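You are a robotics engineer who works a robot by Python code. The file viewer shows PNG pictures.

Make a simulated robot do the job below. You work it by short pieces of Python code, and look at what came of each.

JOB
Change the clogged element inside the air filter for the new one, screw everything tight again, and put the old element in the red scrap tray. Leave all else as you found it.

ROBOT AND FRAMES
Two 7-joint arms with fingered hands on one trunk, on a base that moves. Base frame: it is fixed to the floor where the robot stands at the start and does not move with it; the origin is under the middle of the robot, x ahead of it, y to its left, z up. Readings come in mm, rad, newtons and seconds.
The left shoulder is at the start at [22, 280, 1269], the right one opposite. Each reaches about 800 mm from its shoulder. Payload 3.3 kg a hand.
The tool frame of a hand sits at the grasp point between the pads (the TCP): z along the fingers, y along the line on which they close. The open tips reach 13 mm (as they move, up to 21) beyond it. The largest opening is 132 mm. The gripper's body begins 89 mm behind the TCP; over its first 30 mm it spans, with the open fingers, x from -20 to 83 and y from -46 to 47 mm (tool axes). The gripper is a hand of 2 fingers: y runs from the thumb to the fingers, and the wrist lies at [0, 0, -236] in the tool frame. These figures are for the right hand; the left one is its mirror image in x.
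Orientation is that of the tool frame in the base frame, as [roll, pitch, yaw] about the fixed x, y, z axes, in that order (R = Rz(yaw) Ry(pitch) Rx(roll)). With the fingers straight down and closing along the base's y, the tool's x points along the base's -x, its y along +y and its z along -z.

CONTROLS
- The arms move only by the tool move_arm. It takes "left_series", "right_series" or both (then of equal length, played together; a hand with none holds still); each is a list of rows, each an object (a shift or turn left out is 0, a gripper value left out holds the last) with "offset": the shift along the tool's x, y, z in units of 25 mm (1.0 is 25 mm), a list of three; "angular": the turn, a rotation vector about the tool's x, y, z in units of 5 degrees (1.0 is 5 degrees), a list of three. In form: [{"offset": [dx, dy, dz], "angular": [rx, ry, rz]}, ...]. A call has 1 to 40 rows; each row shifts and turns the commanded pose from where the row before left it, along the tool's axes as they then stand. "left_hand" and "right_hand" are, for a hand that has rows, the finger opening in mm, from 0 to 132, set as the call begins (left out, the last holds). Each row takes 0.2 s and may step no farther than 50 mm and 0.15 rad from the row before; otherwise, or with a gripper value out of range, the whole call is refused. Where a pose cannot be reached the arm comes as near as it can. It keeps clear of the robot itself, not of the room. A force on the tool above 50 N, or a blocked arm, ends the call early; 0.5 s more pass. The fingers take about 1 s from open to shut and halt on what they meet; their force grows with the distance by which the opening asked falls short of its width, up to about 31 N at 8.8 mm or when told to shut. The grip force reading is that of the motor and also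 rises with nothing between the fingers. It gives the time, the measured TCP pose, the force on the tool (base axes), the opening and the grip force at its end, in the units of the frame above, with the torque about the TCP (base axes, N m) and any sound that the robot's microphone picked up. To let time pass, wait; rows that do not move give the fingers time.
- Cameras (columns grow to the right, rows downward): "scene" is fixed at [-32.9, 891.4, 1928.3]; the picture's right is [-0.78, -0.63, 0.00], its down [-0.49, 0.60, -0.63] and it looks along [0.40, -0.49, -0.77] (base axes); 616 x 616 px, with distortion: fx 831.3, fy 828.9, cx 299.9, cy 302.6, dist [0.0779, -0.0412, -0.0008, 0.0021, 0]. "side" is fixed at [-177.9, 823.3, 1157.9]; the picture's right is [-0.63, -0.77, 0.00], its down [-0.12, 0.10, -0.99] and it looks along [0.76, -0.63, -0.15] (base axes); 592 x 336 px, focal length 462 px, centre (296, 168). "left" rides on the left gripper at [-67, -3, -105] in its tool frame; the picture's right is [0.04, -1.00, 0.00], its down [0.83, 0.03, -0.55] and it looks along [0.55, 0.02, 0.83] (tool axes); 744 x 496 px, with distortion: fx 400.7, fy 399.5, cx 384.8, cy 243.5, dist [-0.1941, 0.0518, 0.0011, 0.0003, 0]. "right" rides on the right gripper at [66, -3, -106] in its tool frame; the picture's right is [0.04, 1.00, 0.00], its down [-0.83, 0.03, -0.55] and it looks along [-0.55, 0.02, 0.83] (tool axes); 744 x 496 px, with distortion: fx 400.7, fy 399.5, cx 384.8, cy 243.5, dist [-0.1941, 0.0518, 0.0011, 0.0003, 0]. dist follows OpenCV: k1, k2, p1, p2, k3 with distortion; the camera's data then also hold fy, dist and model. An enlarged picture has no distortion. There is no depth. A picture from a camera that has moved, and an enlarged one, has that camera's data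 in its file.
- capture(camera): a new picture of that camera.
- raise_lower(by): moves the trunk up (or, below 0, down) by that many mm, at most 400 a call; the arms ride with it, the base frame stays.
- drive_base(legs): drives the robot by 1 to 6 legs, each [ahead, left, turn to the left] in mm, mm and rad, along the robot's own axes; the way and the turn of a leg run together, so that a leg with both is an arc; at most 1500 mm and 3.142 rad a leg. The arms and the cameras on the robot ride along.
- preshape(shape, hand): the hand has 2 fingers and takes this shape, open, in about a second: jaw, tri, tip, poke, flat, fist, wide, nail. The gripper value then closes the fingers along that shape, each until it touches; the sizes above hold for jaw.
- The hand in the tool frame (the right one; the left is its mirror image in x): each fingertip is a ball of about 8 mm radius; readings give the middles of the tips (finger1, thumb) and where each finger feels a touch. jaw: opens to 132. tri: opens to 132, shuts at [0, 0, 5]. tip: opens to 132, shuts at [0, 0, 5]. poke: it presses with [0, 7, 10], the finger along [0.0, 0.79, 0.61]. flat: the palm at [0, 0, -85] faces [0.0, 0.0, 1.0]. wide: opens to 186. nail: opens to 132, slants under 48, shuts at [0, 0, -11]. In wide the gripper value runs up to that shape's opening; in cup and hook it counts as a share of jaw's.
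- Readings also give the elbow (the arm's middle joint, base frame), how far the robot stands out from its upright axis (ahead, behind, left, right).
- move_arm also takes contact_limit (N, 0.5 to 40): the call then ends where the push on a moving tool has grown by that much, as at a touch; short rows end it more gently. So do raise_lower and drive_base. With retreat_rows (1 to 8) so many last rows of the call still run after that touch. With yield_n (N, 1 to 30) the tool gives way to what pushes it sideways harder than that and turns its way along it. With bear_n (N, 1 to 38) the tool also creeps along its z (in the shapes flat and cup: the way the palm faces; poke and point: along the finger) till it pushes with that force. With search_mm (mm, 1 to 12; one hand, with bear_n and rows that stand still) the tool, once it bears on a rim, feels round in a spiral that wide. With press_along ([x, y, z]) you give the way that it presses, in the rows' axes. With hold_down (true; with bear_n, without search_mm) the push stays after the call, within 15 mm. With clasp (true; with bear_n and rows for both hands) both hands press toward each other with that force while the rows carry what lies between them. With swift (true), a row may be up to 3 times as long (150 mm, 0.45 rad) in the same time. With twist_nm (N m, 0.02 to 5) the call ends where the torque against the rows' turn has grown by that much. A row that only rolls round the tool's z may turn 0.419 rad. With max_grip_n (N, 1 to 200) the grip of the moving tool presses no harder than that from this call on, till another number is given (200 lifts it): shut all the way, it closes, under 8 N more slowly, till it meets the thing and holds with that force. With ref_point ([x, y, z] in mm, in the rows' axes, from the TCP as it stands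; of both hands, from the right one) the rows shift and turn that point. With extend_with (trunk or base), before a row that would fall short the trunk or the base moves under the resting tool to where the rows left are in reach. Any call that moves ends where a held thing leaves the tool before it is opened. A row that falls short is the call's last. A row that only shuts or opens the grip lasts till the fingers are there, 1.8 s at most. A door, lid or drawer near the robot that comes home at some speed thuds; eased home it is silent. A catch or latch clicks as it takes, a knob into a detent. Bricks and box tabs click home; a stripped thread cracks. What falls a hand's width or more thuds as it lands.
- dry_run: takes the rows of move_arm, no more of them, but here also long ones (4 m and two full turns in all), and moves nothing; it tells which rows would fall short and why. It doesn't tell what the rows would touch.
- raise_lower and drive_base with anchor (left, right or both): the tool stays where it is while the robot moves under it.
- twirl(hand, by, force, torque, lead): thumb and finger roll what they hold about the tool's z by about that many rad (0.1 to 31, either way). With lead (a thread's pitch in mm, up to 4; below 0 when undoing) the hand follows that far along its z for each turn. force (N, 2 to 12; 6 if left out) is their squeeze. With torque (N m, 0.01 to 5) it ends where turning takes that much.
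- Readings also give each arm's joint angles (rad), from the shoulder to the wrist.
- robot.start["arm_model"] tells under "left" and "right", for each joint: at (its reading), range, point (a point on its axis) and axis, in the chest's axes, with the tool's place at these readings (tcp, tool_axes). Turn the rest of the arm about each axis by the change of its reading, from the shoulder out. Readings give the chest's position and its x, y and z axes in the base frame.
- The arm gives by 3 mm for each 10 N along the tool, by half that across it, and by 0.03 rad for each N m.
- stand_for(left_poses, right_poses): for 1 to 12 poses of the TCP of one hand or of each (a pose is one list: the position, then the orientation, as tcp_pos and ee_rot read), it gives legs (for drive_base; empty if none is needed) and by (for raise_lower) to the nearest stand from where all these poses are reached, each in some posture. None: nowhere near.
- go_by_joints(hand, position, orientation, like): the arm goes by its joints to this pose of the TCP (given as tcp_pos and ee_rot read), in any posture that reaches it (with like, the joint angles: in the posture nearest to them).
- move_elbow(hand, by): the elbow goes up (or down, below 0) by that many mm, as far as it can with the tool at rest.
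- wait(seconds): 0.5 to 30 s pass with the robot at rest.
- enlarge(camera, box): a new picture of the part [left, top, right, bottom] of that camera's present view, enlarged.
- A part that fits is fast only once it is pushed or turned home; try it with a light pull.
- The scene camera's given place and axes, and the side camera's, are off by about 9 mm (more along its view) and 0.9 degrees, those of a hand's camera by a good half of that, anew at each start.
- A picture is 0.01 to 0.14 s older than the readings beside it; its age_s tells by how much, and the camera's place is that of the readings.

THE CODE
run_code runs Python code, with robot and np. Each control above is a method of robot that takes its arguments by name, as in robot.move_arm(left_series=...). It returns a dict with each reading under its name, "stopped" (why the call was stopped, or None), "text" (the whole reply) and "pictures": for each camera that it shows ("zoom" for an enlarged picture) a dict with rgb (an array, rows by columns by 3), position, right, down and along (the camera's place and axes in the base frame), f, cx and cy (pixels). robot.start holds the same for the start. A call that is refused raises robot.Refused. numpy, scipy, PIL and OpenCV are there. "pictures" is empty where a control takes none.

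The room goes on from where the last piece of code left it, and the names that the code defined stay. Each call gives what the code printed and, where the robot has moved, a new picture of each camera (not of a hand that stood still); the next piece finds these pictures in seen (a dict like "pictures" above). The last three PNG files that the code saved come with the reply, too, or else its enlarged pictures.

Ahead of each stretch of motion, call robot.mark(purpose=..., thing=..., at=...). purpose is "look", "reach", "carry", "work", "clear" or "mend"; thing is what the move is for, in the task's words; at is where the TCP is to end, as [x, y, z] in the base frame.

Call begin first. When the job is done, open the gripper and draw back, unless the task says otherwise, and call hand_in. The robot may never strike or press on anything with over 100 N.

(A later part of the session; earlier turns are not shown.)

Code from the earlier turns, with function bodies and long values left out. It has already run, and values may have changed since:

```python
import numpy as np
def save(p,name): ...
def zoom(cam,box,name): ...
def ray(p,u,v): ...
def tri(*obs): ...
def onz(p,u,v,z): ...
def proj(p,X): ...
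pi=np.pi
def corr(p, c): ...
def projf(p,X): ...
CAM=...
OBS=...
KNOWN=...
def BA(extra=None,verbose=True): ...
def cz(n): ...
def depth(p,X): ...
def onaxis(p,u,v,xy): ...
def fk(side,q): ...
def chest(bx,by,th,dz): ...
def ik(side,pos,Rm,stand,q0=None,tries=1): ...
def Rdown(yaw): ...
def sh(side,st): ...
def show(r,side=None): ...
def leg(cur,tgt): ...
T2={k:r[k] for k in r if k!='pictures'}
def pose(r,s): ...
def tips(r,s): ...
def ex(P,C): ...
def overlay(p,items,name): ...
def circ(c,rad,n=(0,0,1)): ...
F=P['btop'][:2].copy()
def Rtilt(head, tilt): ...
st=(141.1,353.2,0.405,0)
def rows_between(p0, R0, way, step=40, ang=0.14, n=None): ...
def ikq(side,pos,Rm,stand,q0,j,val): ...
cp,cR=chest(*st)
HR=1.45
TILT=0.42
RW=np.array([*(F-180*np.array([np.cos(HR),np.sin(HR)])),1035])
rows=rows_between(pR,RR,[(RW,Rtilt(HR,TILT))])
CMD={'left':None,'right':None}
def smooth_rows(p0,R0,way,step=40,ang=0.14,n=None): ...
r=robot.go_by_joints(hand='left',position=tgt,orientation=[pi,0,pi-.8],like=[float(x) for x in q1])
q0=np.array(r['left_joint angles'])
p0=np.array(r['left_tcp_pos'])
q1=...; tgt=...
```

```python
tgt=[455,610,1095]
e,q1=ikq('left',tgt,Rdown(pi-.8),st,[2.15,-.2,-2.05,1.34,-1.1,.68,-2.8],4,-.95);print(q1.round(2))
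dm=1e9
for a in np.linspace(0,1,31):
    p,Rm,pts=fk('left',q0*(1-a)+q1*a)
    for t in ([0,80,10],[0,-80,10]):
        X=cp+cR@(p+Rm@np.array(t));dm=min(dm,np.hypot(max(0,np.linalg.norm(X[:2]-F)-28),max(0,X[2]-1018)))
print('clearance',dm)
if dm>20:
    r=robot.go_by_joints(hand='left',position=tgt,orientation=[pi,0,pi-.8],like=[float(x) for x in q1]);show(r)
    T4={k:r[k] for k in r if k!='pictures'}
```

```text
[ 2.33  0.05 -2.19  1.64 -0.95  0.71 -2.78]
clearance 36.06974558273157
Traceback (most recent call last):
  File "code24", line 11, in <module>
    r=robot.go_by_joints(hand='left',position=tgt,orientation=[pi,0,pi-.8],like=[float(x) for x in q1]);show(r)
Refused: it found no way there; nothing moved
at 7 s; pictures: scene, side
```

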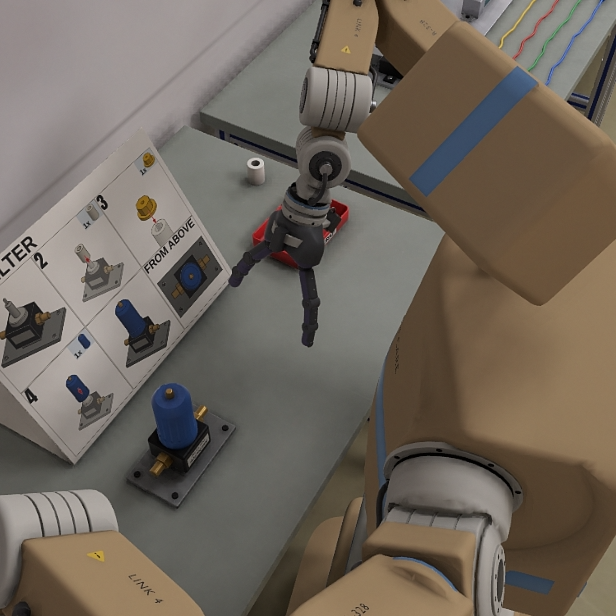

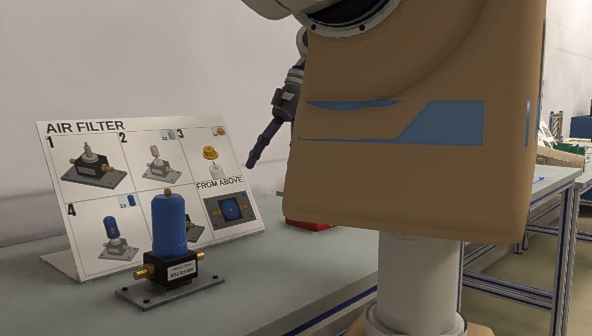

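```python
def simjoint(q1,tgt):
    dm=1e9;ps=[];tl=[];lo=1e9
    for a in np.linspace(0,1,25):
        p,Rm,pts=fk('left',q0*(1-a)+q1*a);ps.append(cp+cR@p);tl.append(np.degrees(np.arccos(-(cR@Rm)[2,2])))
        for t in ([0,80,10],[0,-80,10]):
            X=cp+cR@(p+Rm@np.array(t));lo=min(lo,X[2]);dm=min(dm,np.hypot(max(0,np.linalg.norm(X[:2]-F)-28),max(0,X[2]-1018)))
    ps=np.array(ps);d=np.array(tgt)-p0;d/=np.linalg.norm(d)
    return dict(sink=round(min(ps[0,2],ps[-1,2])-ps[:,2].min()),off=round(np.linalg.norm(np.cross(ps-p0,d),axis=1).max()),tilt=round(max(tl)),clear=round(dm),low=round(lo))
for tgt in ([455,610,1095],[430,650,1060],[430,650,1020],[400,700,1000],[430,650,1180]):
  for yaw in (-.8,0.4):
    for q5 in (-1.3,-.7):
        e,q1=ikq('left',tgt,Rdown(pi+yaw),st,[2.15,-.2,-2.05,1.34,-1.1,.68,-2+yaw],4,q5)
        print(tgt,yaw,q1.round(2),simjoint(q1,tgt))
for tgt in ([455,610,1095],[430,650,1060]):
  for yaw in (-.8,0.4):
    print(robot.dry_run(left_series=rows_between(*pose(r,'left'),[(tgt,Rdown(pi+yaw))]))['text'])
```

```text
code25:5: RuntimeWarning: invalid value encountered in arccos
  p,Rm,pts=fk('left',q0*(1-a)+q1*a);ps.append(cp+cR@p);tl.append(np.degrees(np.arccos(-(cR@Rm)[2,2])))
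Traceback (most recent call last):
  File "code25", line 14, in <module>
    print(tgt,yaw,q1.round(2),simjoint(q1,tgt))
                              ~~~~~~~~^^^^^^^^
  File "code25", line 9, in simjoint
    return dict(sink=round(min(ps[0,2],ps[-1,2])-ps[:,2].min()),off=round(np.linalg.norm(np.cross(ps-p0,d),axis=1).max()),tilt=round(max(tl)),clear=round(dm),low=round(lo))
                                                                                                                               ~~~~~^^^^^^^^^
ValueError: cannot convert float NaN to integer
at 7 s; pictures: none, as the robot has not moved
```

```python
def simjoint(q1,tgt):
    dm=1e9;ps=[];tl=[];lo=1e9
    for a in np.linspace(0,1,25):
        p,Rm,pts=fk('left',q0*(1-a)+q1*a);ps.append(cp+cR@p);tl.append(np.degrees(np.arccos(np.clip(-(cR@Rm)[2,2],-1,1))))
        for t in ([0,80,10],[0,-80,10]):
            X=cp+cR@(p+Rm@np.array(t));lo=min(lo,X[2]);dm=min(dm,np.hypot(max(0,np.linalg.norm(X[:2]-F)-28),max(0,X[2]-1018)))
    ps=np.array(ps);d=np.array(tgt)-p0;d/=np.linalg.norm(d)
    return dict(sink=round(min(ps[0,2],ps[-1,2])-ps[:,2].min()),off=round(np.linalg.norm(np.cross(ps-p0,d),axis=1).max()),tilt=round(max(tl)),clear=round(dm),low=round(lo))
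for tgt in ([455,610,1095],[430,650,1060],[430,650,1020],[400,700,1000],[430,650,1180]):
  for yaw in (-.8,0.4):
    for q5 in (-1.3,-.7):
        e,q1=ikq('left',tgt,Rdown(pi+yaw),st,[2.15,-.2,-2.05,1.34,-1.1,.68,-2+yaw],4,q5)
        print(tgt,yaw,q1.round(2),simjoint(q1,tgt))
for tgt in ([455,610,1095],[430,650,1060]):
  for yaw in (-.8,0.4):
    print(robot.dry_run(left_series=rows_between(*pose(r,'left'),[(tgt,Rdown(pi+yaw))]))['text'])
```

```text
[455, 610, 1095] -0.8 [ 2.16  0.12 -1.92  1.56 -1.3   0.57 -2.92] {'sink': 48, 'off': 62, 'tilt': 54, 'clear': 72, 'low': 979}
[455, 610, 1095] -0.8 [ 2.42 -0.01 -2.36  1.67 -0.7   0.76 -2.66] {'sink': 27, 'off': 88, 'tilt': 65, 'clear': 19, 'low': 998}
[455, 610, 1095] 0.4 [ 2.16  0.12 -1.92  1.56 -1.3   0.57 -1.72] {'sink': 48, 'off': 62, 'tilt': 54, 'clear': 66, 'low': 983}
[455, 610, 1095] 0.4 [ 2.42 -0.01 -2.36  1.67 -0.7   0.76 -1.46] {'sink': 27, 'off': 88, 'tilt': 65, 'clear': 63, 'low': 1001}
[430, 650, 1060] -0.8 [ 2.08  0.28 -1.91  1.74 -1.3   0.43 -2.92] {'sink': 31, 'off': 66, 'tilt': 48, 'clear': 105, 'low': 966}
[430, 650, 1060] -0.8 [ 2.38  0.12 -2.41  1.82 -0.7   0.61 -2.71] {'sink': 19, 'off': 93, 'tilt': 60, 'clear': 44, 'low': 983}
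[430, 650, 1060] 0.4 [ 2.08  0.28 -1.91  1.74 -1.3   0.43 -1.72] {'sink': 31, 'off': 66, 'tilt': 48, 'clear': 36, 'low': 969}
[430, 650, 1060] 0.4 [ 2.38  0.12 -2.41  1.82 -0.7   0.61 -1.51] {'sink': 19, 'off': 93, 'tilt': 60, 'clear': 32, 'low': 985}
[430, 650, 1020] -0.8 [ 1.96  0.29 -1.9   1.74 -1.3   0.32 -2.91] {'sink': 17, 'off': 76, 'tilt': 45, 'clear': 97, 'low': 941}
[430, 650, 1020] -0.8 [ 2.27  0.11 -2.42  1.83 -0.7   0.5  -2.71] {'sink': 16, 'off': 98, 'tilt': 58, 'clear': 48, 'low': 963}
[430, 650, 1020] 0.4 [ 1.96  0.29 -1.9   1.74 -1.3   0.32 -1.71] {'sink': 17, 'off': 76, 'tilt': 45, 'clear': 17, 'low': 946}
[430, 650, 1020] 0.4 [ 2.27  0.11 -2.42  1.83 -0.7   0.5  -1.51] {'sink': 16, 'off': 98, 'tilt': 58, 'clear': 14, 'low': 966}
[400, 700, 1000] -0.8 [ 1.92  0.48 -1.93  1.86 -1.3   0.23 -2.98] {'sink': 16, 'off': 82, 'tilt': 39, 'clear': 133, 'low': 931}
[400, 700, 1000] -0.8 [ 2.26  0.26 -2.5   1.93 -0.7   0.39 -2.82] {'sink': 18, 'off': 105, 'tilt': 53, 'clear': 91, 'low': 943}
[400, 700, 1000] 0.4 [ 1.92  0.48 -1.93  1.86 -1.3   0.23 -1.78] {'sink': 16, 'off': 82, 'tilt': 39, 'clear': 66, 'low': 934}
[400, 700, 1000] 0.4 [ 2.26  0.26 -2.5   1.93 -0.7   0.39 -1.62] {'sink': 18, 'off': 105, 'tilt': 53, 'clear': 50, 'low': 942}
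[430, 650, 1180] -0.8 [ 2.43  0.19 -2.05  1.57 -1.3   0.83 -3.06] {'sink': 37, 'off': 68, 'tilt': 57, 'clear': 117, 'low': 1014}
[430, 650, 1180] -0.8 [ 2.65  0.07 -2.45  1.68 -0.7   0.99 -2.79] {'sink': 25, 'off': 100, 'tilt': 66, 'clear': 77, 'low': 1025}
[430, 650, 1180] 0.4 [ 2.43  0.19 -2.05  1.57 -1.3   0.83 -1.86] {'sink': 37, 'off': 68, 'tilt': 57, 'clear': 143, 'low': 1015}
[430, 650, 1180] 0.4 [ 2.65  0.07 -2.45  1.68 -0.7   0.99 -1.59] {'sink': 25, 'off': 100, 'tilt': 66, 'clear': 116, 'low': 1025}
left hand would fall short: row 6, 7, 8, 9 (row 6: joint 2, 5 at its end (1 is at the shoulder); short by 29.0 mm and 0.105 rad; another posture of the arm reaches the last pose; with extend_with the robot looks for a place from which the rows are in reach)
left fingertips at the last pose, as now bent (base frame): [[507.0, 661.0, 1091.0], [400.0, 557.0, 1091.0]]
left hand would fall short: row 5, 6, 7, 8 (row 5: joint 2, 5 at its end (1 is at the shoulder); short by 15.0 mm and 0.0 rad; another posture of the arm reaches the last pose; with extend_with the robot looks for a place from which the rows are in reach)
left fingertips at the last pose, as now bent (base frame): [[425.0, 677.0, 1091.0], [483.0, 540.0, 1091.0]]
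left hand would fall short: row 7, 8, 9 (row 7: joint 2, 5 at its end (1 is at the shoulder); short by 21.0 mm and 0.087 rad; another posture of the arm reaches the last pose; with extend_with the robot looks for a place from which the rows are in reach)
left fingertips at the last pose, as now bent (base frame): [[482.0, 701.0, 1056.0], [375.0, 597.0, 1056.0]]
left hand would fall short: row 5, 6, 7 (row 5: joint 2, 5 at its end (1 is at the shoulder); short by 6.0 mm and 0.0 rad; another posture of the arm reaches the last pose; with extend_with the robot looks for a place from which the rows are in reach)
left fingertips at the last pose, as now bent (base frame): [[400.0, 717.0, 1056.0], [458.0, 580.0, 1056.0]]
at 7 s; pictures: scene, side
```

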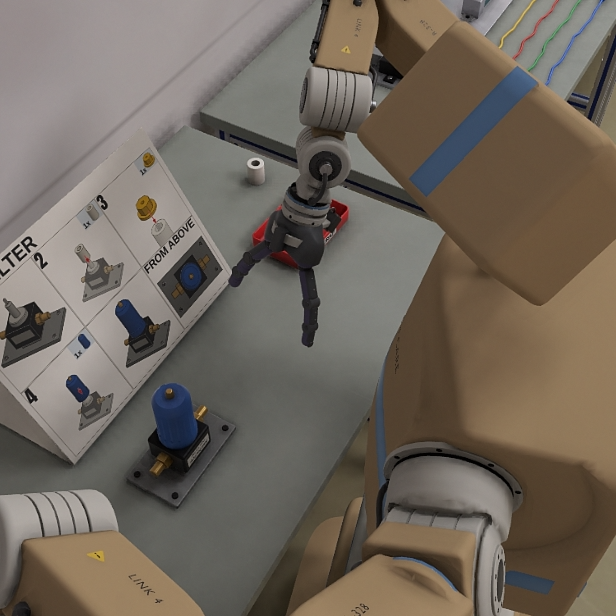

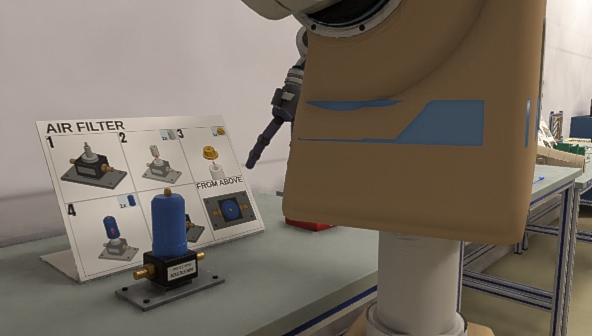

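```python
done=False
for tgt,yaw,q5 in [([430,650,1060],-.8,-1.3),([430,650,1060],-.5,-1.2),([430,650,1020],-.7,-1.3),([400,700,1000],-.6,-1.3),([430,650,1180],-.5,-1.0),([430,650,1180],.4,-1.0)]:
    e,q1=ikq('left',tgt,Rdown(pi+yaw),st,[2.15,-.2,-2.05,1.34,-1.1,.68,-2+yaw],4,q5)
    s=simjoint(q1,tgt)
    if s['clear']<50:print('skip',tgt,s);continue
    try:
        r=robot.go_by_joints(hand='left',position=tgt,orientation=[pi,0,pi+yaw],like=[float(x) for x in q1]);show(r);done=True;print('went',tgt,yaw);break
    except robot.Refused as ex_:print(tgt,yaw,ex_)
if done:T4={k:r[k] for k in r if k!='pictures'}
```

```text
[430, 650, 1060] -0.8 it found no way there; nothing moved
[430, 650, 1060] -0.5 it found no way there; nothing moved
[430, 650, 1020] -0.7 it found no way there; nothing moved
[400, 700, 1000] -0.6 it found no way there; nothing moved
[430, 650, 1180] -0.5 it found no way there; nothing moved
[430, 650, 1180] 0.4 it found no way there; nothing moved
at 7 s; pictures: scene, side
```

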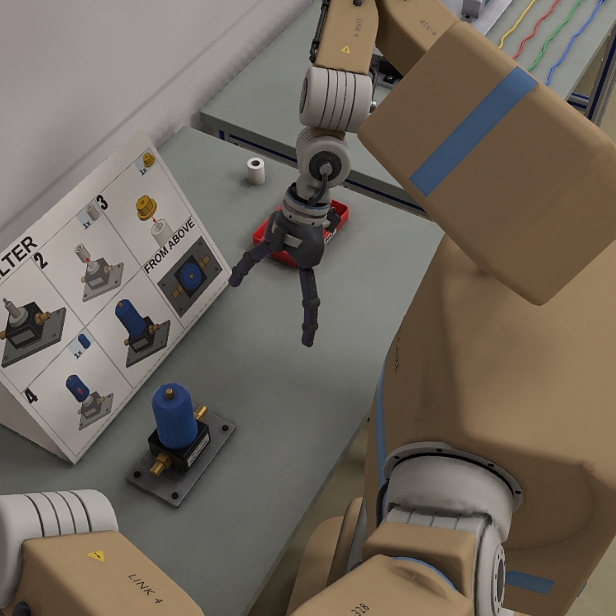

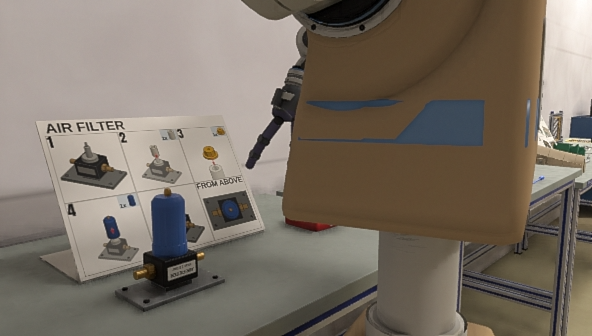

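```python
for tgt,yaw in [([450,620,1150],-.6),([455,610,1095],-.8),([450,620,1150],.4),([488,530,1120],-.8)]:
    try:
        r=robot.go_by_joints(hand='left',position=tgt,orientation=[pi,0,pi+yaw]);show(r);done=True;print('went',tgt,yaw);break
    except robot.Refused as ex_:print(tgt,yaw,ex_)
if done:T4={k:r[k] for k in r if k!='pictures'}
```

```text
stopped None
time 13.4
robot x, y, heading [140.9, 352.8, 0.405]
left_tcp_pos [449.2, 619.3, 1149.5]
left_ee_rot [-3.141, 0.004, 2.544]
left_force [-0.3, -0.1, -0.3]
left_ft_torque [0.04, -0.01, 0.03]
left_opening 131.5
left_gripper_force 0.0
left_joint angles [2.592, 0.009, -2.433, 1.676, -0.621, 0.923, -2.468]
right_tcp_pos [465.1, 348.4, 1035.1]
right_ee_rot [3.136, 0.424, -1.695]
right_force [0.5, 0.9, 0.3]
right_ft_torque [0.01, 0.01, 0.03]
right_opening 131.7
right_gripper_force 0.0
right_joint angles [2.002, 0.635, -1.826, 2.503, -1.007, -0.11, 0.82]
went [450, 620, 1150] -0.6
at 13 s; pictures: scene, left, side
```

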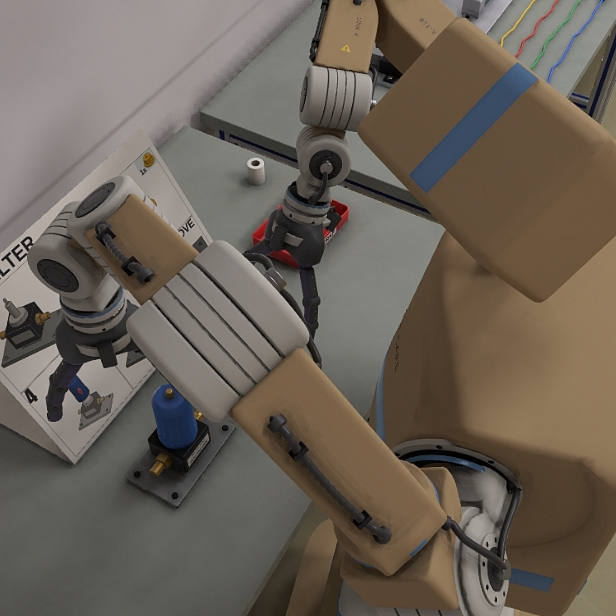

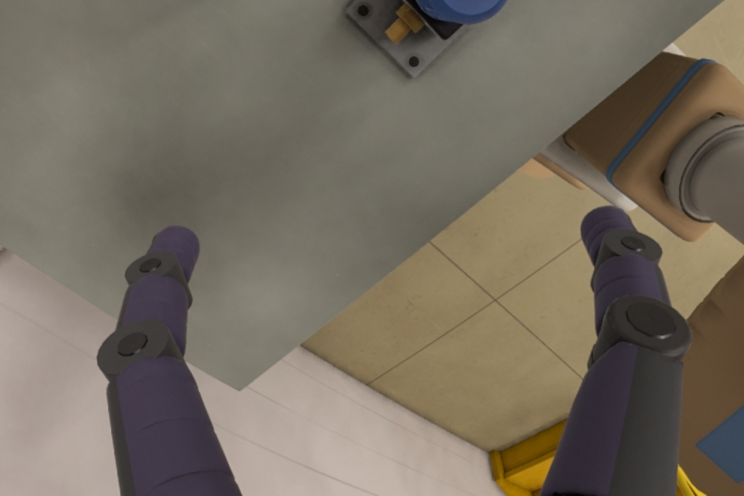

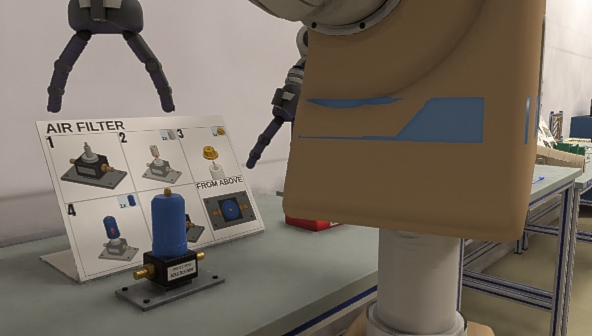

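```python
zoom('left',[330,0,510,120],'l4');CAM['l4']='left'
zoom('side',[35,50,185,135],'s4');CAM['s4']='side'
def go(side,way,step=40,ang=0.14,n=None,base=None,**kw):
    global r
    p0,R0=pose(r,side) if base is None else base
    rows=rows_between(p0,R0,way,step,ang,n)
    r=robot.move_arm(**{side+'_series':rows},**kw);return r
def snap():return {k:r[k] for k in r if k!='pictures'}
YL=pi-.95
go('left',[([*F,1045],Rdown(YL))],step=30,left_hand=84);show(r,'left');T5=snap()
zoom('left',[230,100,530,300],'l5');CAM['l5']='left'
```

```text
stopped None
time 15.9
robot x, y, heading [140.9, 352.8, 0.405]
left_tcp_pos [488.0, 530.9, 1046.4]
left_ee_rot [-3.141, -0.003, 2.191]
left_force [1.0, 0.1, -0.3]
left_ft_torque [0.01, -0.03, 0.0]
left_opening 81.8
left_gripper_force 0.0
left_joint angles [2.229, -0.211, -2.238, 1.463, -0.81, 0.707, -2.759]
at 16 s; pictures: scene, left, side, l4.png, s4.png, l5.png
```

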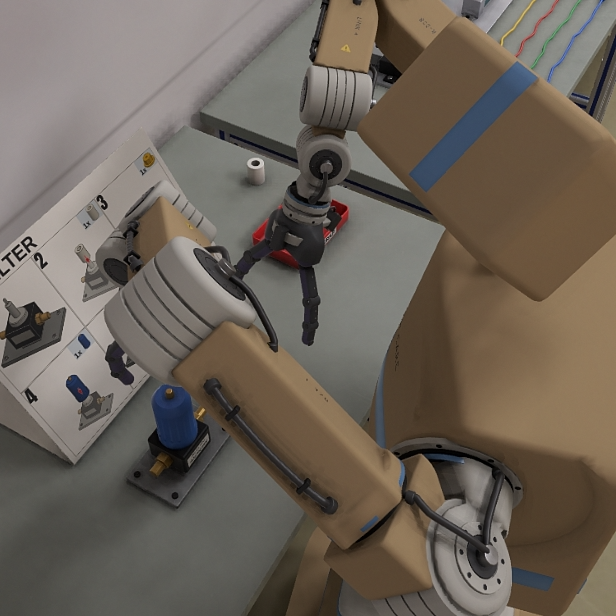

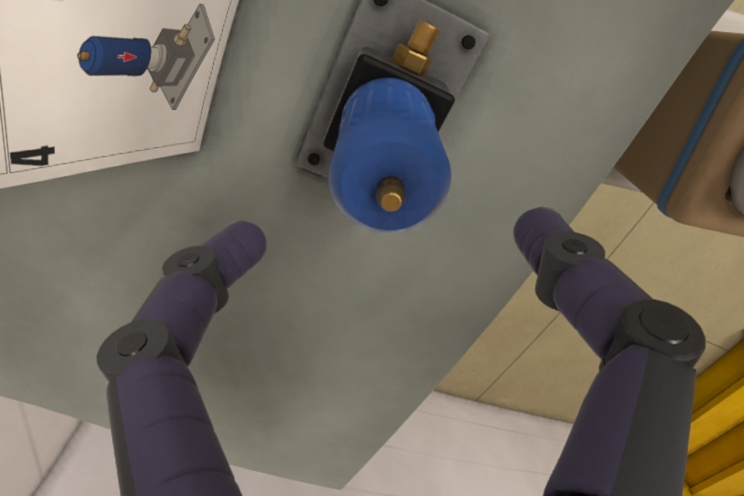

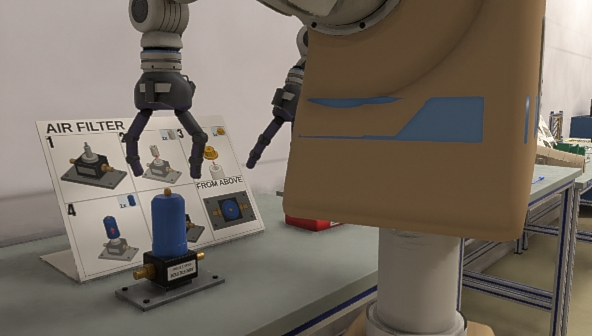

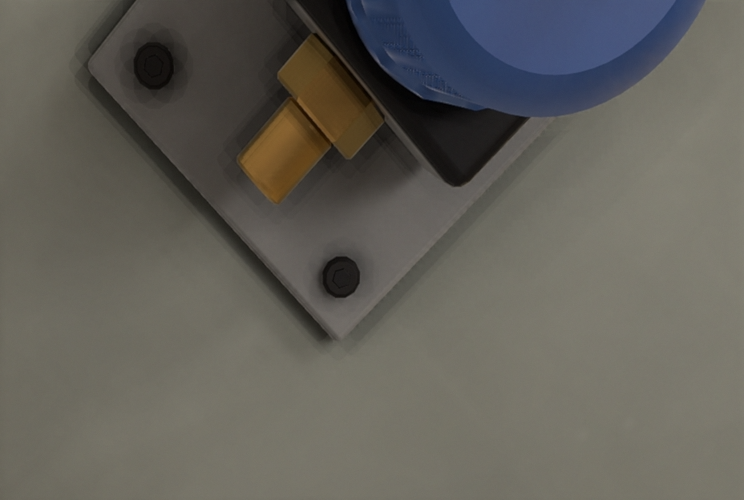

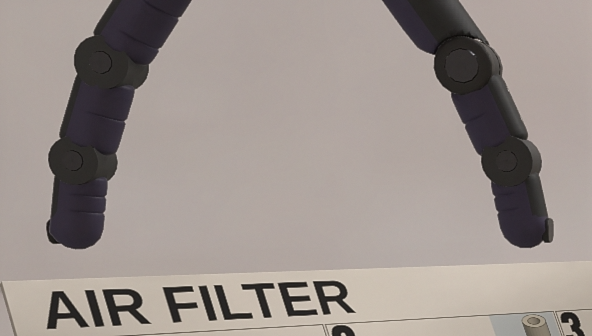

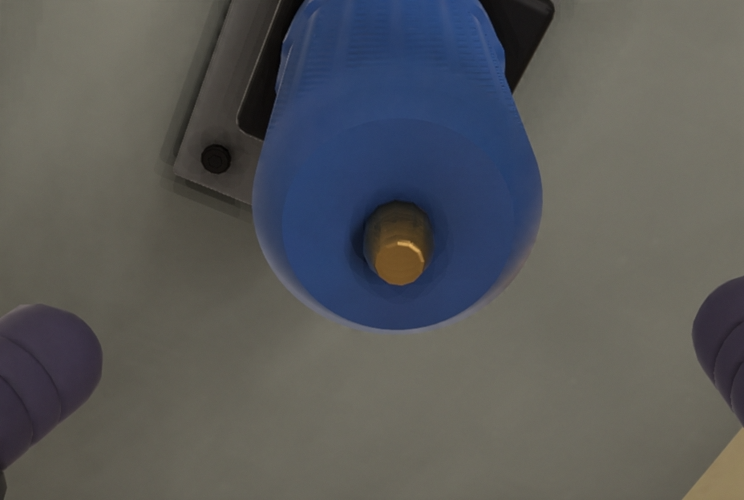

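```python
print(r['left_fingertips'])
zoom('left',[200,0,580,280],'l5b');CAM['l5b']='left'
zoom('side',[110,140,230,210],'s5');CAM['s5']='side'
zoom('right',[260,300,500,460],'r5');CAM['r5']='right'
```

```text
[[-0.2, 48.8, 5.3], [0.3, -50.0, 5.2]]
at 16 s; pictures: l5b.png, s5.png, r5.png
```

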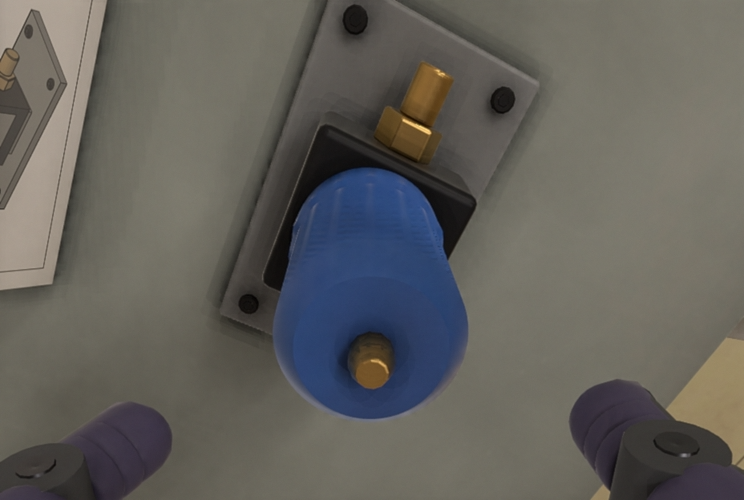

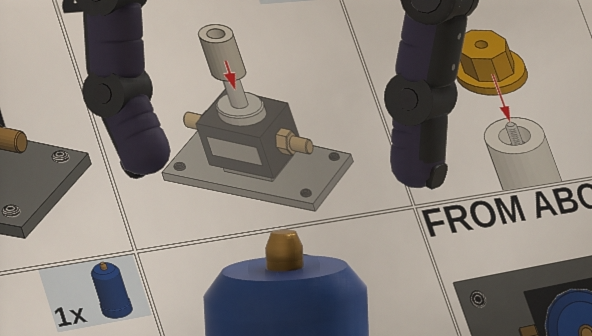

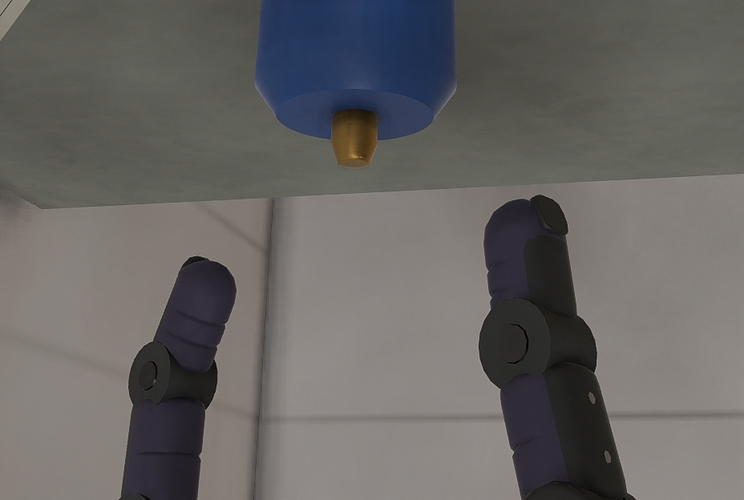

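```python
OBS['nip']+=[('s5',284,233,2),('r5',354,162,1.5),('l5b',371.5,374,1),('l5',400,264,1.2),('r3',369,461,1.5)]
OBS['btop']+=[('s5',285,268,3),('r5',354,113,3),('l5',398.5,230,4),('r3',369,431,3)]
OBS['s1']+=[('l4',154,65,2.5),('l5b',248,304,1.2)];OBS['s2']+=[('l4',341,277,2.5),('r3',457,229,1.5)]
OBS['s3']+=[('l5b',503,100,1.5),('r3',416,65,1.5)];OBS['s4']+=[('l5b',355,19,1.5),('r3',276,88,1.5)]
t=tips(T5,'left');KNOWN['L5+']=(t[0],.6);KNOWN['L5-']=(t[1],.6)
OBS['L5+']=[('s5',143,153,2),('r5',207,290,2),('l5b',135,440,2.5)];OBS['L5-']=[('s5',418,162,2),('r5',522,237,2),('l5b',610,420,2.5)]
t=tips(T4,'left');KNOWN['L4+']=(t[0],1);KNOWN['L4-']=(t[1],1)
OBS['L4+']=[('s4',77,223,2)];OBS['L4-']=[('s4',523,222,2)]
t=tips(T2,'left');KNOWN['L2+']=(t[0],.5);KNOWN['L2-']=(t[1],.5)
OBS['L2+']=[('lf1',392,280,10)];OBS['L2-']=[('lf2',340,288,10)]
C,P=BA(ex)
p=cz('l5b');overlay(p,[(circ(t,8.3,t-p['position']),'yellow') for t in tips(T5,'left')]+[(circ([*P['btop'][:2],z],rr),'red') for z,rr in ((P['btop'][2],20),(P['btop'][2]-9,26),(914,28))],'ov')
```

```text
cost 37.32469192345134
scene [-5.7 -1.1 -0.5] [0.43 0.11 0.37]
side [11.9  3.9 -8.3] [ 0.18 -0.36  0.03]
right [-1.1  0.9 10.4] [ 0.26  0.4  -0.34]
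left [-1.3 -4.6 -3.5] [-0.02 -0.05  0.28]
el [790.2  11.5 894.1] [2.  1.1 1.7]
nip [ 487.3  529.6 1016.5] [0.3 0.3 0.5]
btop [ 487.4  529.6 1004.1] [0.3 0.3 0.6]
s1 [511.2 596.6 861.5] [0.5 0.5 0.7]
s2 [445.9 587.  861.4] [0.5 0.4 0.6]
s3 [464.1 462.4 861.3] [0.4 0.4 0.6]
t1 [677.6 150.5 881.4] [2.  1.4 1.5]
t2 [693.6  -3.  881. ] [2.3 1.6 1.7]
t3 [575.6 141.3 881.2] [2.2 1.6 1.6]
t4 [591.3 -13.  881.2] [2.4 1.7 1.7]
L+ [ 310.4  494.  1108.1] [1.  0.9 0.8]
L- [ 312.7  344.3 1108.9] [1.3 1.2 0.9]
R+ [ 283.8   76.1 1160.8] [1.  1.2 0.9]
R- [ 283.8  -72.  1161.7] [1.2 1.4 1. ]
p1 [ 879.5 -377.4  861.5] [3.7 3.7 2.6]
p2 [ 671.9 -408.5  861.5] [3.2 3.8 2.6]
vA [ 779.1 -434.5  910. ] [3.9 4.6 3.1]
vD [ 800.  -577.4  909.1] [4.4 5.6 3.4]
s4 [529.3 472.  861.3] [0.4 0.5 0.7]
R2+ [ 371.7  533.1 1160.3] [0.9 0.7 0.7]
R2- [ 430.1  397.4 1162.1] [1.1 0.9 0.7]
R1+ [ 331.   365.  1161.3] [1.1 1.  0.8]
R1- [ 364.7  220.8 1162.4] [1.  1.1 0.9]
L1- [ 297.5  632.2 1109.5] [1.2 0.9 0.9]
L5+ [ 528.1  559.4 1041. ] [0.4 0.4 0.4]
L5- [ 447.3  501.4 1041.4] [0.4 0.4 0.4]
L4+ [ 490.6  680.7 1145.3] [1.  0.6 0.6]
L4- [ 407.3  558.1 1145.2] [0.9 0.7 0.6]
L2+ [ 233.2  929.1 1108. ] [0.5 0.4 0.5]
L2- [ 293.1  791.4 1108.3] [0.4 0.5 0.5]
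at 16 s; pictures: ov.png
```

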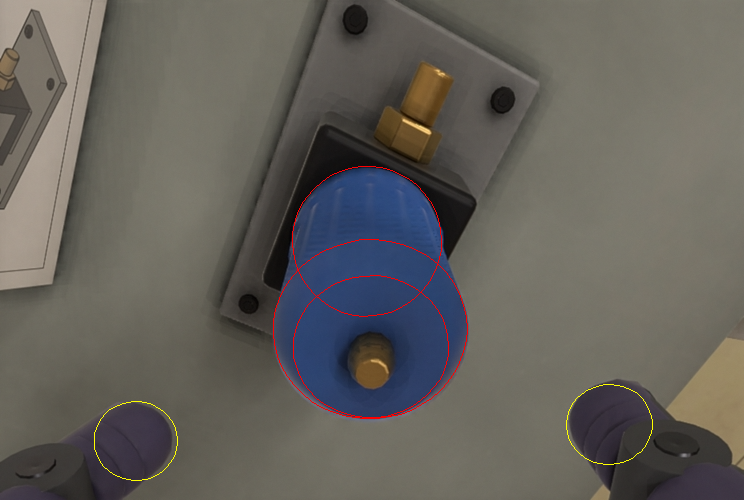

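```python
F=P['btop'][:2].copy()
go('left',[([*F,980],Rdown(YL))],step=22,left_hand=70);show(r,'left')
still={'offset':[0,0,0],'angular':[0,0,0]}
r=robot.move_arm(left_series=[still]*3,left_hand=0);print(r['text'])
```

```text
stopped None
time 17.1
robot x, y, heading [140.9, 352.8, 0.405]
left_tcp_pos [487.4, 529.5, 978.7]
left_ee_rot [-3.141, -0.003, 2.191]
left_force [-0.6, -0.4, 0.3]
left_ft_torque [0.03, 0.0, -0.02]
left_opening 67.3
left_gripper_force 0.0
left_joint angles [2.077, -0.241, -2.293, 1.461, -0.764, 0.56, -2.738]
time: 18.6
left_tcp_pos: [486.4, 528.7, 979.1]
left_ee_rot: [-3.141, -0.004, 2.186]
left_force: [-0.2, -0.7, 0.1]
left_mean force: [-0.1, -0.15, -0.12]
left_ft_torque: [0.03, -0.04, -0.24]
left_opening: 47.7
left_gripper_force: 30.7
left_shape: jaw
left_fingertips: [[0.4, 32.5, 5.5], [-0.1, -31.3, 3.6]]
left_touch: [[1.2, 28.4, 5.4], [-1.2, -25.9, 4.0]]
left_joint angles: [2.075, -0.243, -2.295, 1.461, -0.763, 0.557, -2.74]
left_elbow: [318.1, 634.0, 1383.1]
right_tcp_pos: [465.2, 348.0, 1035.1]
right_ee_rot: [3.134, 0.426, -1.697]
right_force: [-1.0, -0.1, 0.6]
right_mean force: [-0.04, -0.07, 0.18]
right_ft_torque: [0.0, -0.01, -0.01]
right_opening: 131.7
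right_gripper_force: 0.0
right_shape: jaw
right_fingertips: [[0.2, 74.3, 5.1], [1.0, -74.1, 5.1]]
right_joint angles: [2.002, 0.634, -1.826, 2.505, -1.007, -0.11, 0.824]
right_elbow: [545.9, 54.4, 1367.1]
left joints allow a turn about the tool's z of: [0.175, -6.109]
trunk travel left (down, up): [-550.0, 211.0]
robot x, y, heading: [140.9, 352.8, 0.405]
stands out: [456.0, 297.0, 342.0, 497.0]
chest position: [146.7, 352.6, 1268.0]
chest axes: [[0.9199, 0.3919, -0.0141], [-0.392, 0.92, 0.0013], [0.0135, 0.0044, 0.9999]]
at 19 s; pictures: scene, left, side
```

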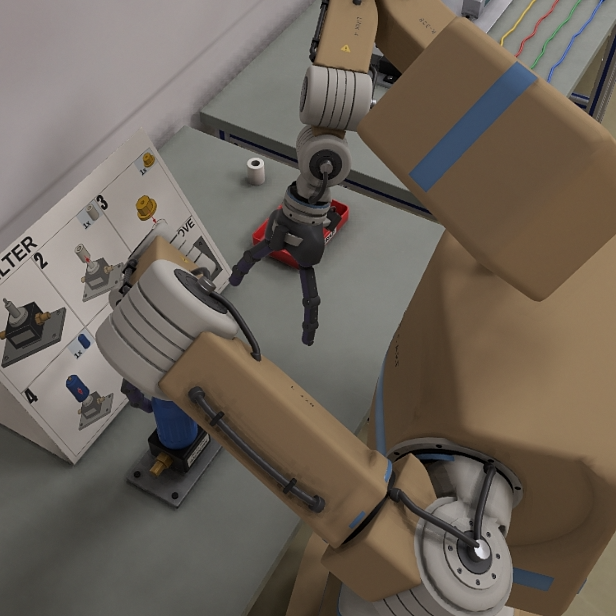

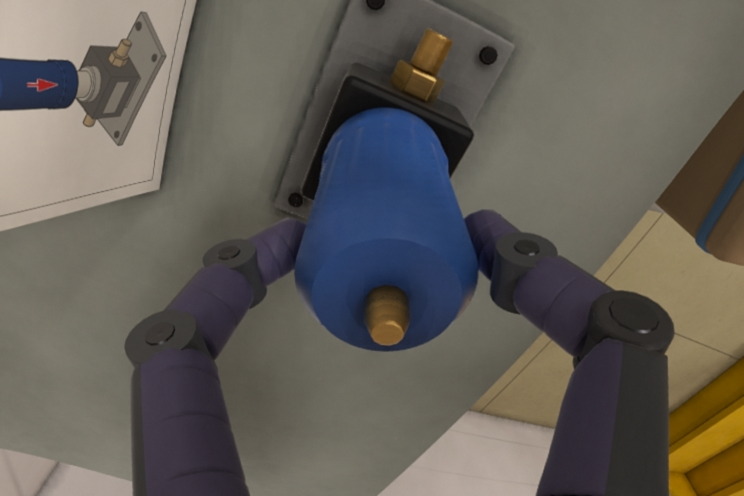

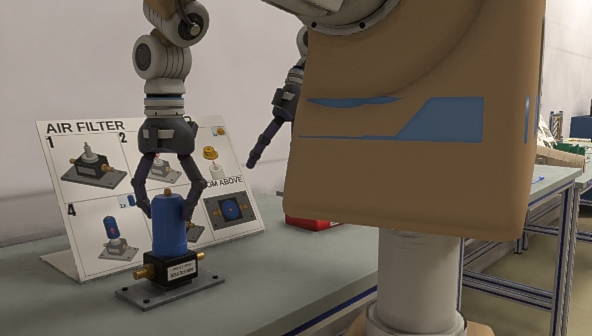

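```python
def turn(side,ang,n,dz=0,**kw):
    # ang about tool z (negative undoes), dz total along tool z
    global r
    rows=[{'offset':[0,0,dz/n/25],'angular':[0,0,float(np.degrees(ang/n)/5)]}]*n
    r=robot.move_arm(**{side+'_series':rows},**kw);return r
def brief(side='left'):
    snd=[l for l in r['text'].split('\n') if 'sound' in l.lower() or 'hear' in l.lower()]
    print(r['time'],r['stopped'],r[side+'_tcp_pos'],'yaw',r[side+'_ee_rot'][2],'q7',r[side+'_joint angles'][6],'F',r[side+'_force'],'T',r[side+'_ft_torque'],'op',r[side+'_opening'],r[side+'_gripper_force'],snd)
robot.mark(purpose='work',thing='air filter bowl (unscrew)',at=[float(F[0]),float(F[1]),985])
for a,n in [(-.1,2),(-.1,2),(-.3,3)]:
    turn('left',a,n);brief()
print(r['left_fingertips'],r['left_touch'])
```

```text
19.3 None [486.7, 528.6, 979.1] yaw 2.275 q7 -2.667 F [-2.4, -1.1, 0.4] T [0.0, -0.05, -0.38] op 47.6 30.4 []
19.9 None [486.7, 528.6, 979.2] yaw 2.371 q7 -2.583 F [-2.7, 0.1, 0.1] T [0.03, -0.06, -0.33] op 47.6 31.4 []
20.8 None [486.9, 528.4, 979.1] yaw 2.688 q7 -2.313 F [-1.5, -0.6, 1.0] T [0.06, -0.03, -0.08] op 47.3 31.1 []
[[0.4, 32.5, 5.5], [-0.1, -31.3, 3.6]] [[1.4, 27.7, 5.1], [-1.5, -25.8, 3.9]]
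at 21 s; pictures: scene, left, side
```

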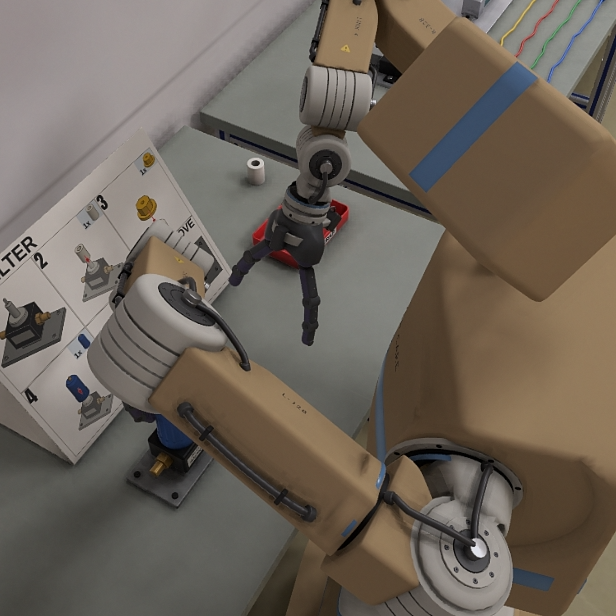

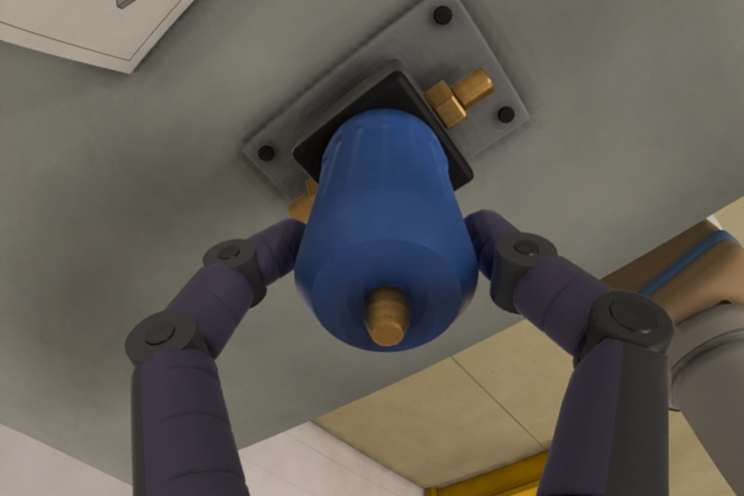

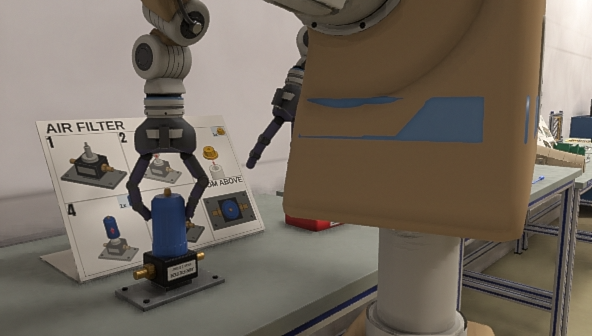

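```python
turn('left',-2.7,8,dz=-1.2);brief()
TB1=snap();zoom('left',[180,0,600,380],'l6');CAM['l6']='left'
if abs(r['left_force'][2])<10 and np.hypot(*r['left_force'][:2])<15:
    turn('left',-2.6,8,dz=-1.2);brief();print([l for l in r['text'].split('\n') if 'allow' in l])
    zoom('right',[280,170,470,370],'r6');CAM['r6']='right'
```

```text
22.7 None [489.5, 530.5, 980.1] yaw -0.894 q7 0.18 F [-0.8, 1.2, 0.7] T [0.0, -0.01, -0.02] op 47.3 31.5 []
24.8 None [488.1, 528.7, 981.3] yaw 1.707 q7 2.786 F [-3.9, 0.6, 1.3] T [-0.02, -0.08, -0.04] op 47.4 31.1 []
["left joints allow a turn about the tool's z of: [2.443, -0.349]"]
at 25 s; pictures: scene, left, side, l6.png, r6.png
```

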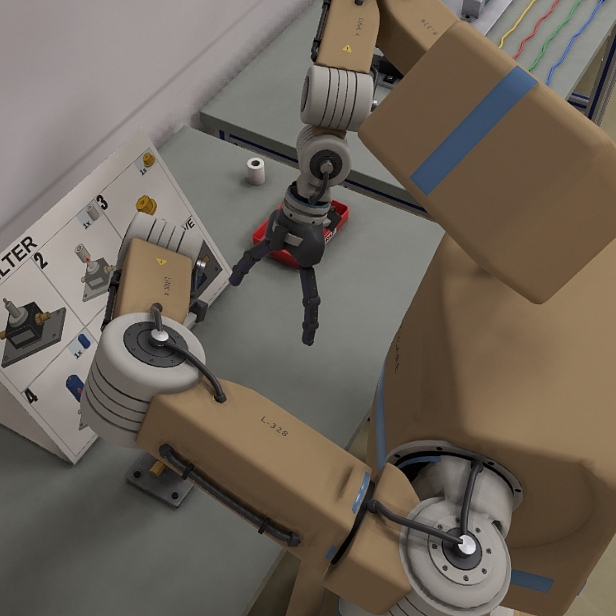

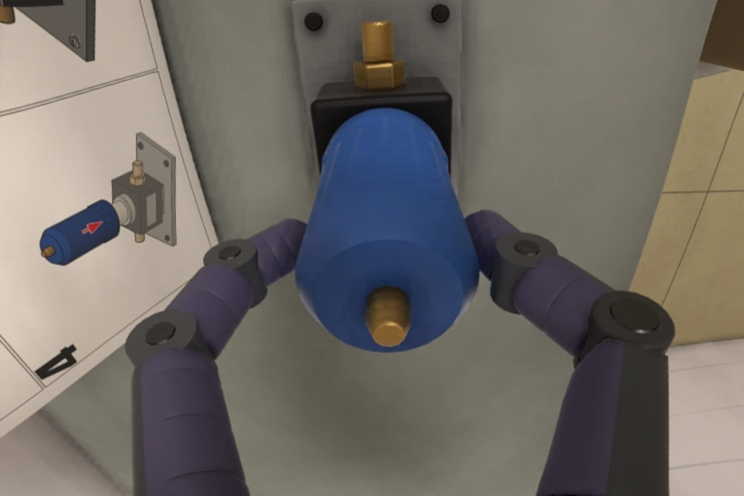

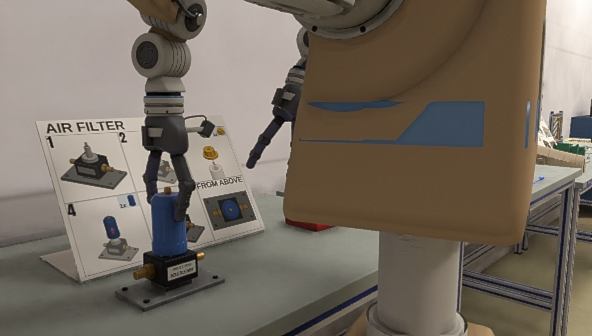

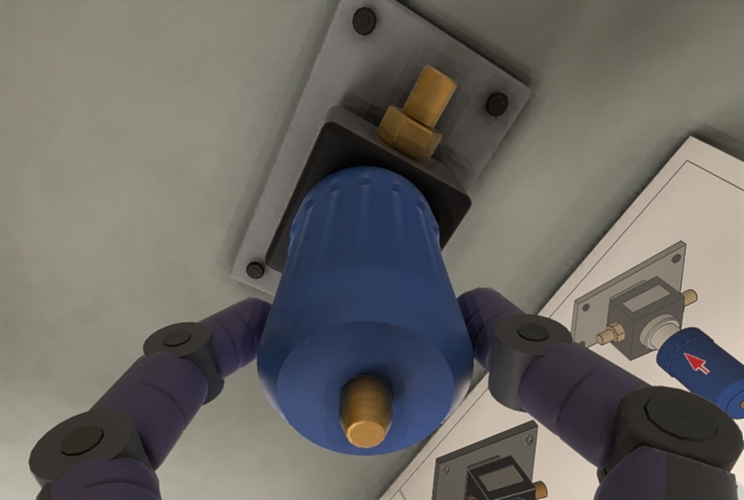

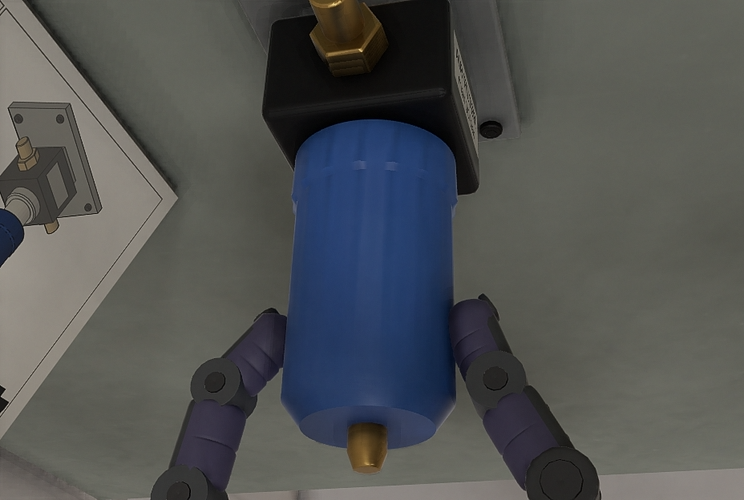

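```python
print(r['left_joint angles'],r['left_elbow'])
print('nip now',onaxis(cz('r6'),367,468,F),'before',onaxis(cz('r3'),369,461,F))
def rrows(ang,n,dz=0):return [{'offset':[0,0,dz/n/25],'angular':[0,0,float(np.degrees(ang/n)/5)]}]*n
print(robot.dry_run(left_series=rrows(5.8,15))['text'])
print(robot.dry_run(left_series=rrows(5.8,15)+rrows(-5.8,15))['text'])
```

```text
[1.85, -0.147, -1.908, 1.328, -1.269, 0.347, 2.786] [333.3, 662.4, 1331.4]
nip now (np.float64(1019.5), -0.4) before (np.float64(1015.8), 0.0)
every row is in reach
left fingertips at the last pose, as now bent (base frame): [[514.0, 548.0, 975.0], [463.0, 511.0, 976.0]]
every row is in reach
left fingertips at the last pose, as now bent (base frame): [[520.0, 534.0, 975.0], [457.0, 525.0, 976.0]]
at 25 s; pictures: scene, side
```

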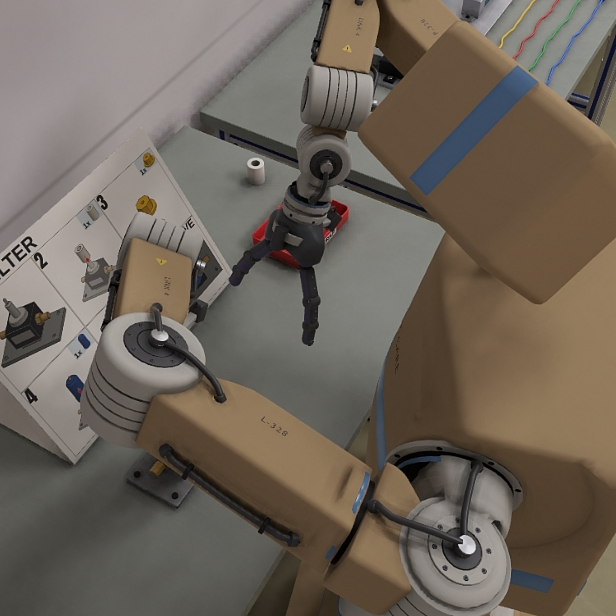

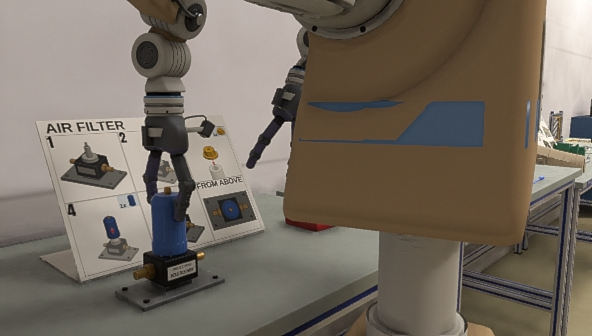

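```python
r=robot.move_arm(left_series=[still]+rrows(5.8,14),left_hand=68);brief()
r=robot.move_arm(left_series=[still]+rrows(-5.8,15,dz=-3.8),left_hand=0);brief()
zoom('right',[280,170,470,370],'r7');CAM['r7']='right'
```

```text
29.5 None [487.6, 531.1, 979.7] yaw 2.182 q7 -2.772 F [0.2, -0.1, -0.4] T [-0.01, -0.01, -0.01] op 67.5 0.0 []
34.2 None [487.9, 529.6, 983.6] yaw 1.707 q7 2.78 F [-2.7, 0.7, -5.3] T [0.0, -0.07, -0.06] op 47.0 31.3 []
at 34 s; pictures: scene, side, r7.png
```

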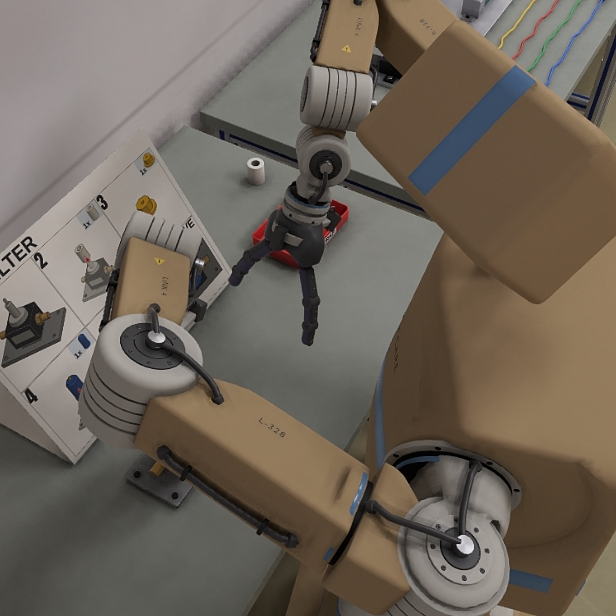

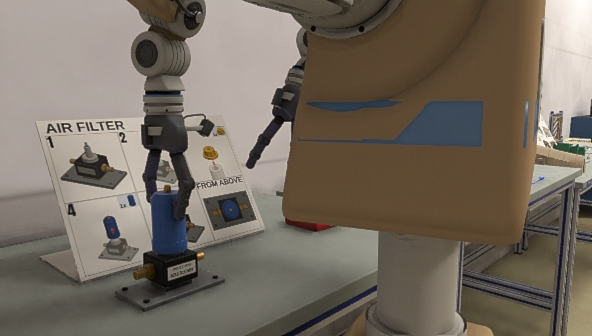

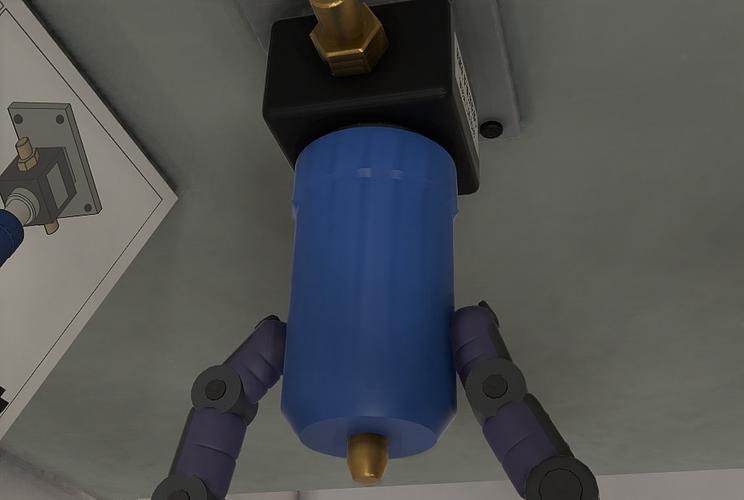

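```python
print('nip now',onaxis(cz('r7'),368,480,F))
r=robot.move_arm(left_series=[still]+rrows(5.8,14),left_hand=68);brief()
r=robot.move_arm(left_series=[still]+rrows(-2.9,7,dz=-2.4),left_hand=0);brief()
zoom('right',[280,170,470,370],'r8');CAM['r8']='right'
```

```text
nip now (np.float64(1022.5), -0.7)
39.9 None [486.9, 528.5, 985.1] yaw 2.186 q7 -2.73 F [0.4, -0.3, 0.2] T [-0.02, 0.02, 0.0] op 67.3 0.0 []
42.8 None [489.3, 531.0, 985.3] yaw -1.19 q7 -0.089 F [1.4, 1.1, -1.1] T [0.0, 0.02, -0.04] op 46.4 31.2 []
at 43 s; pictures: scene, left, side, r8.png
```

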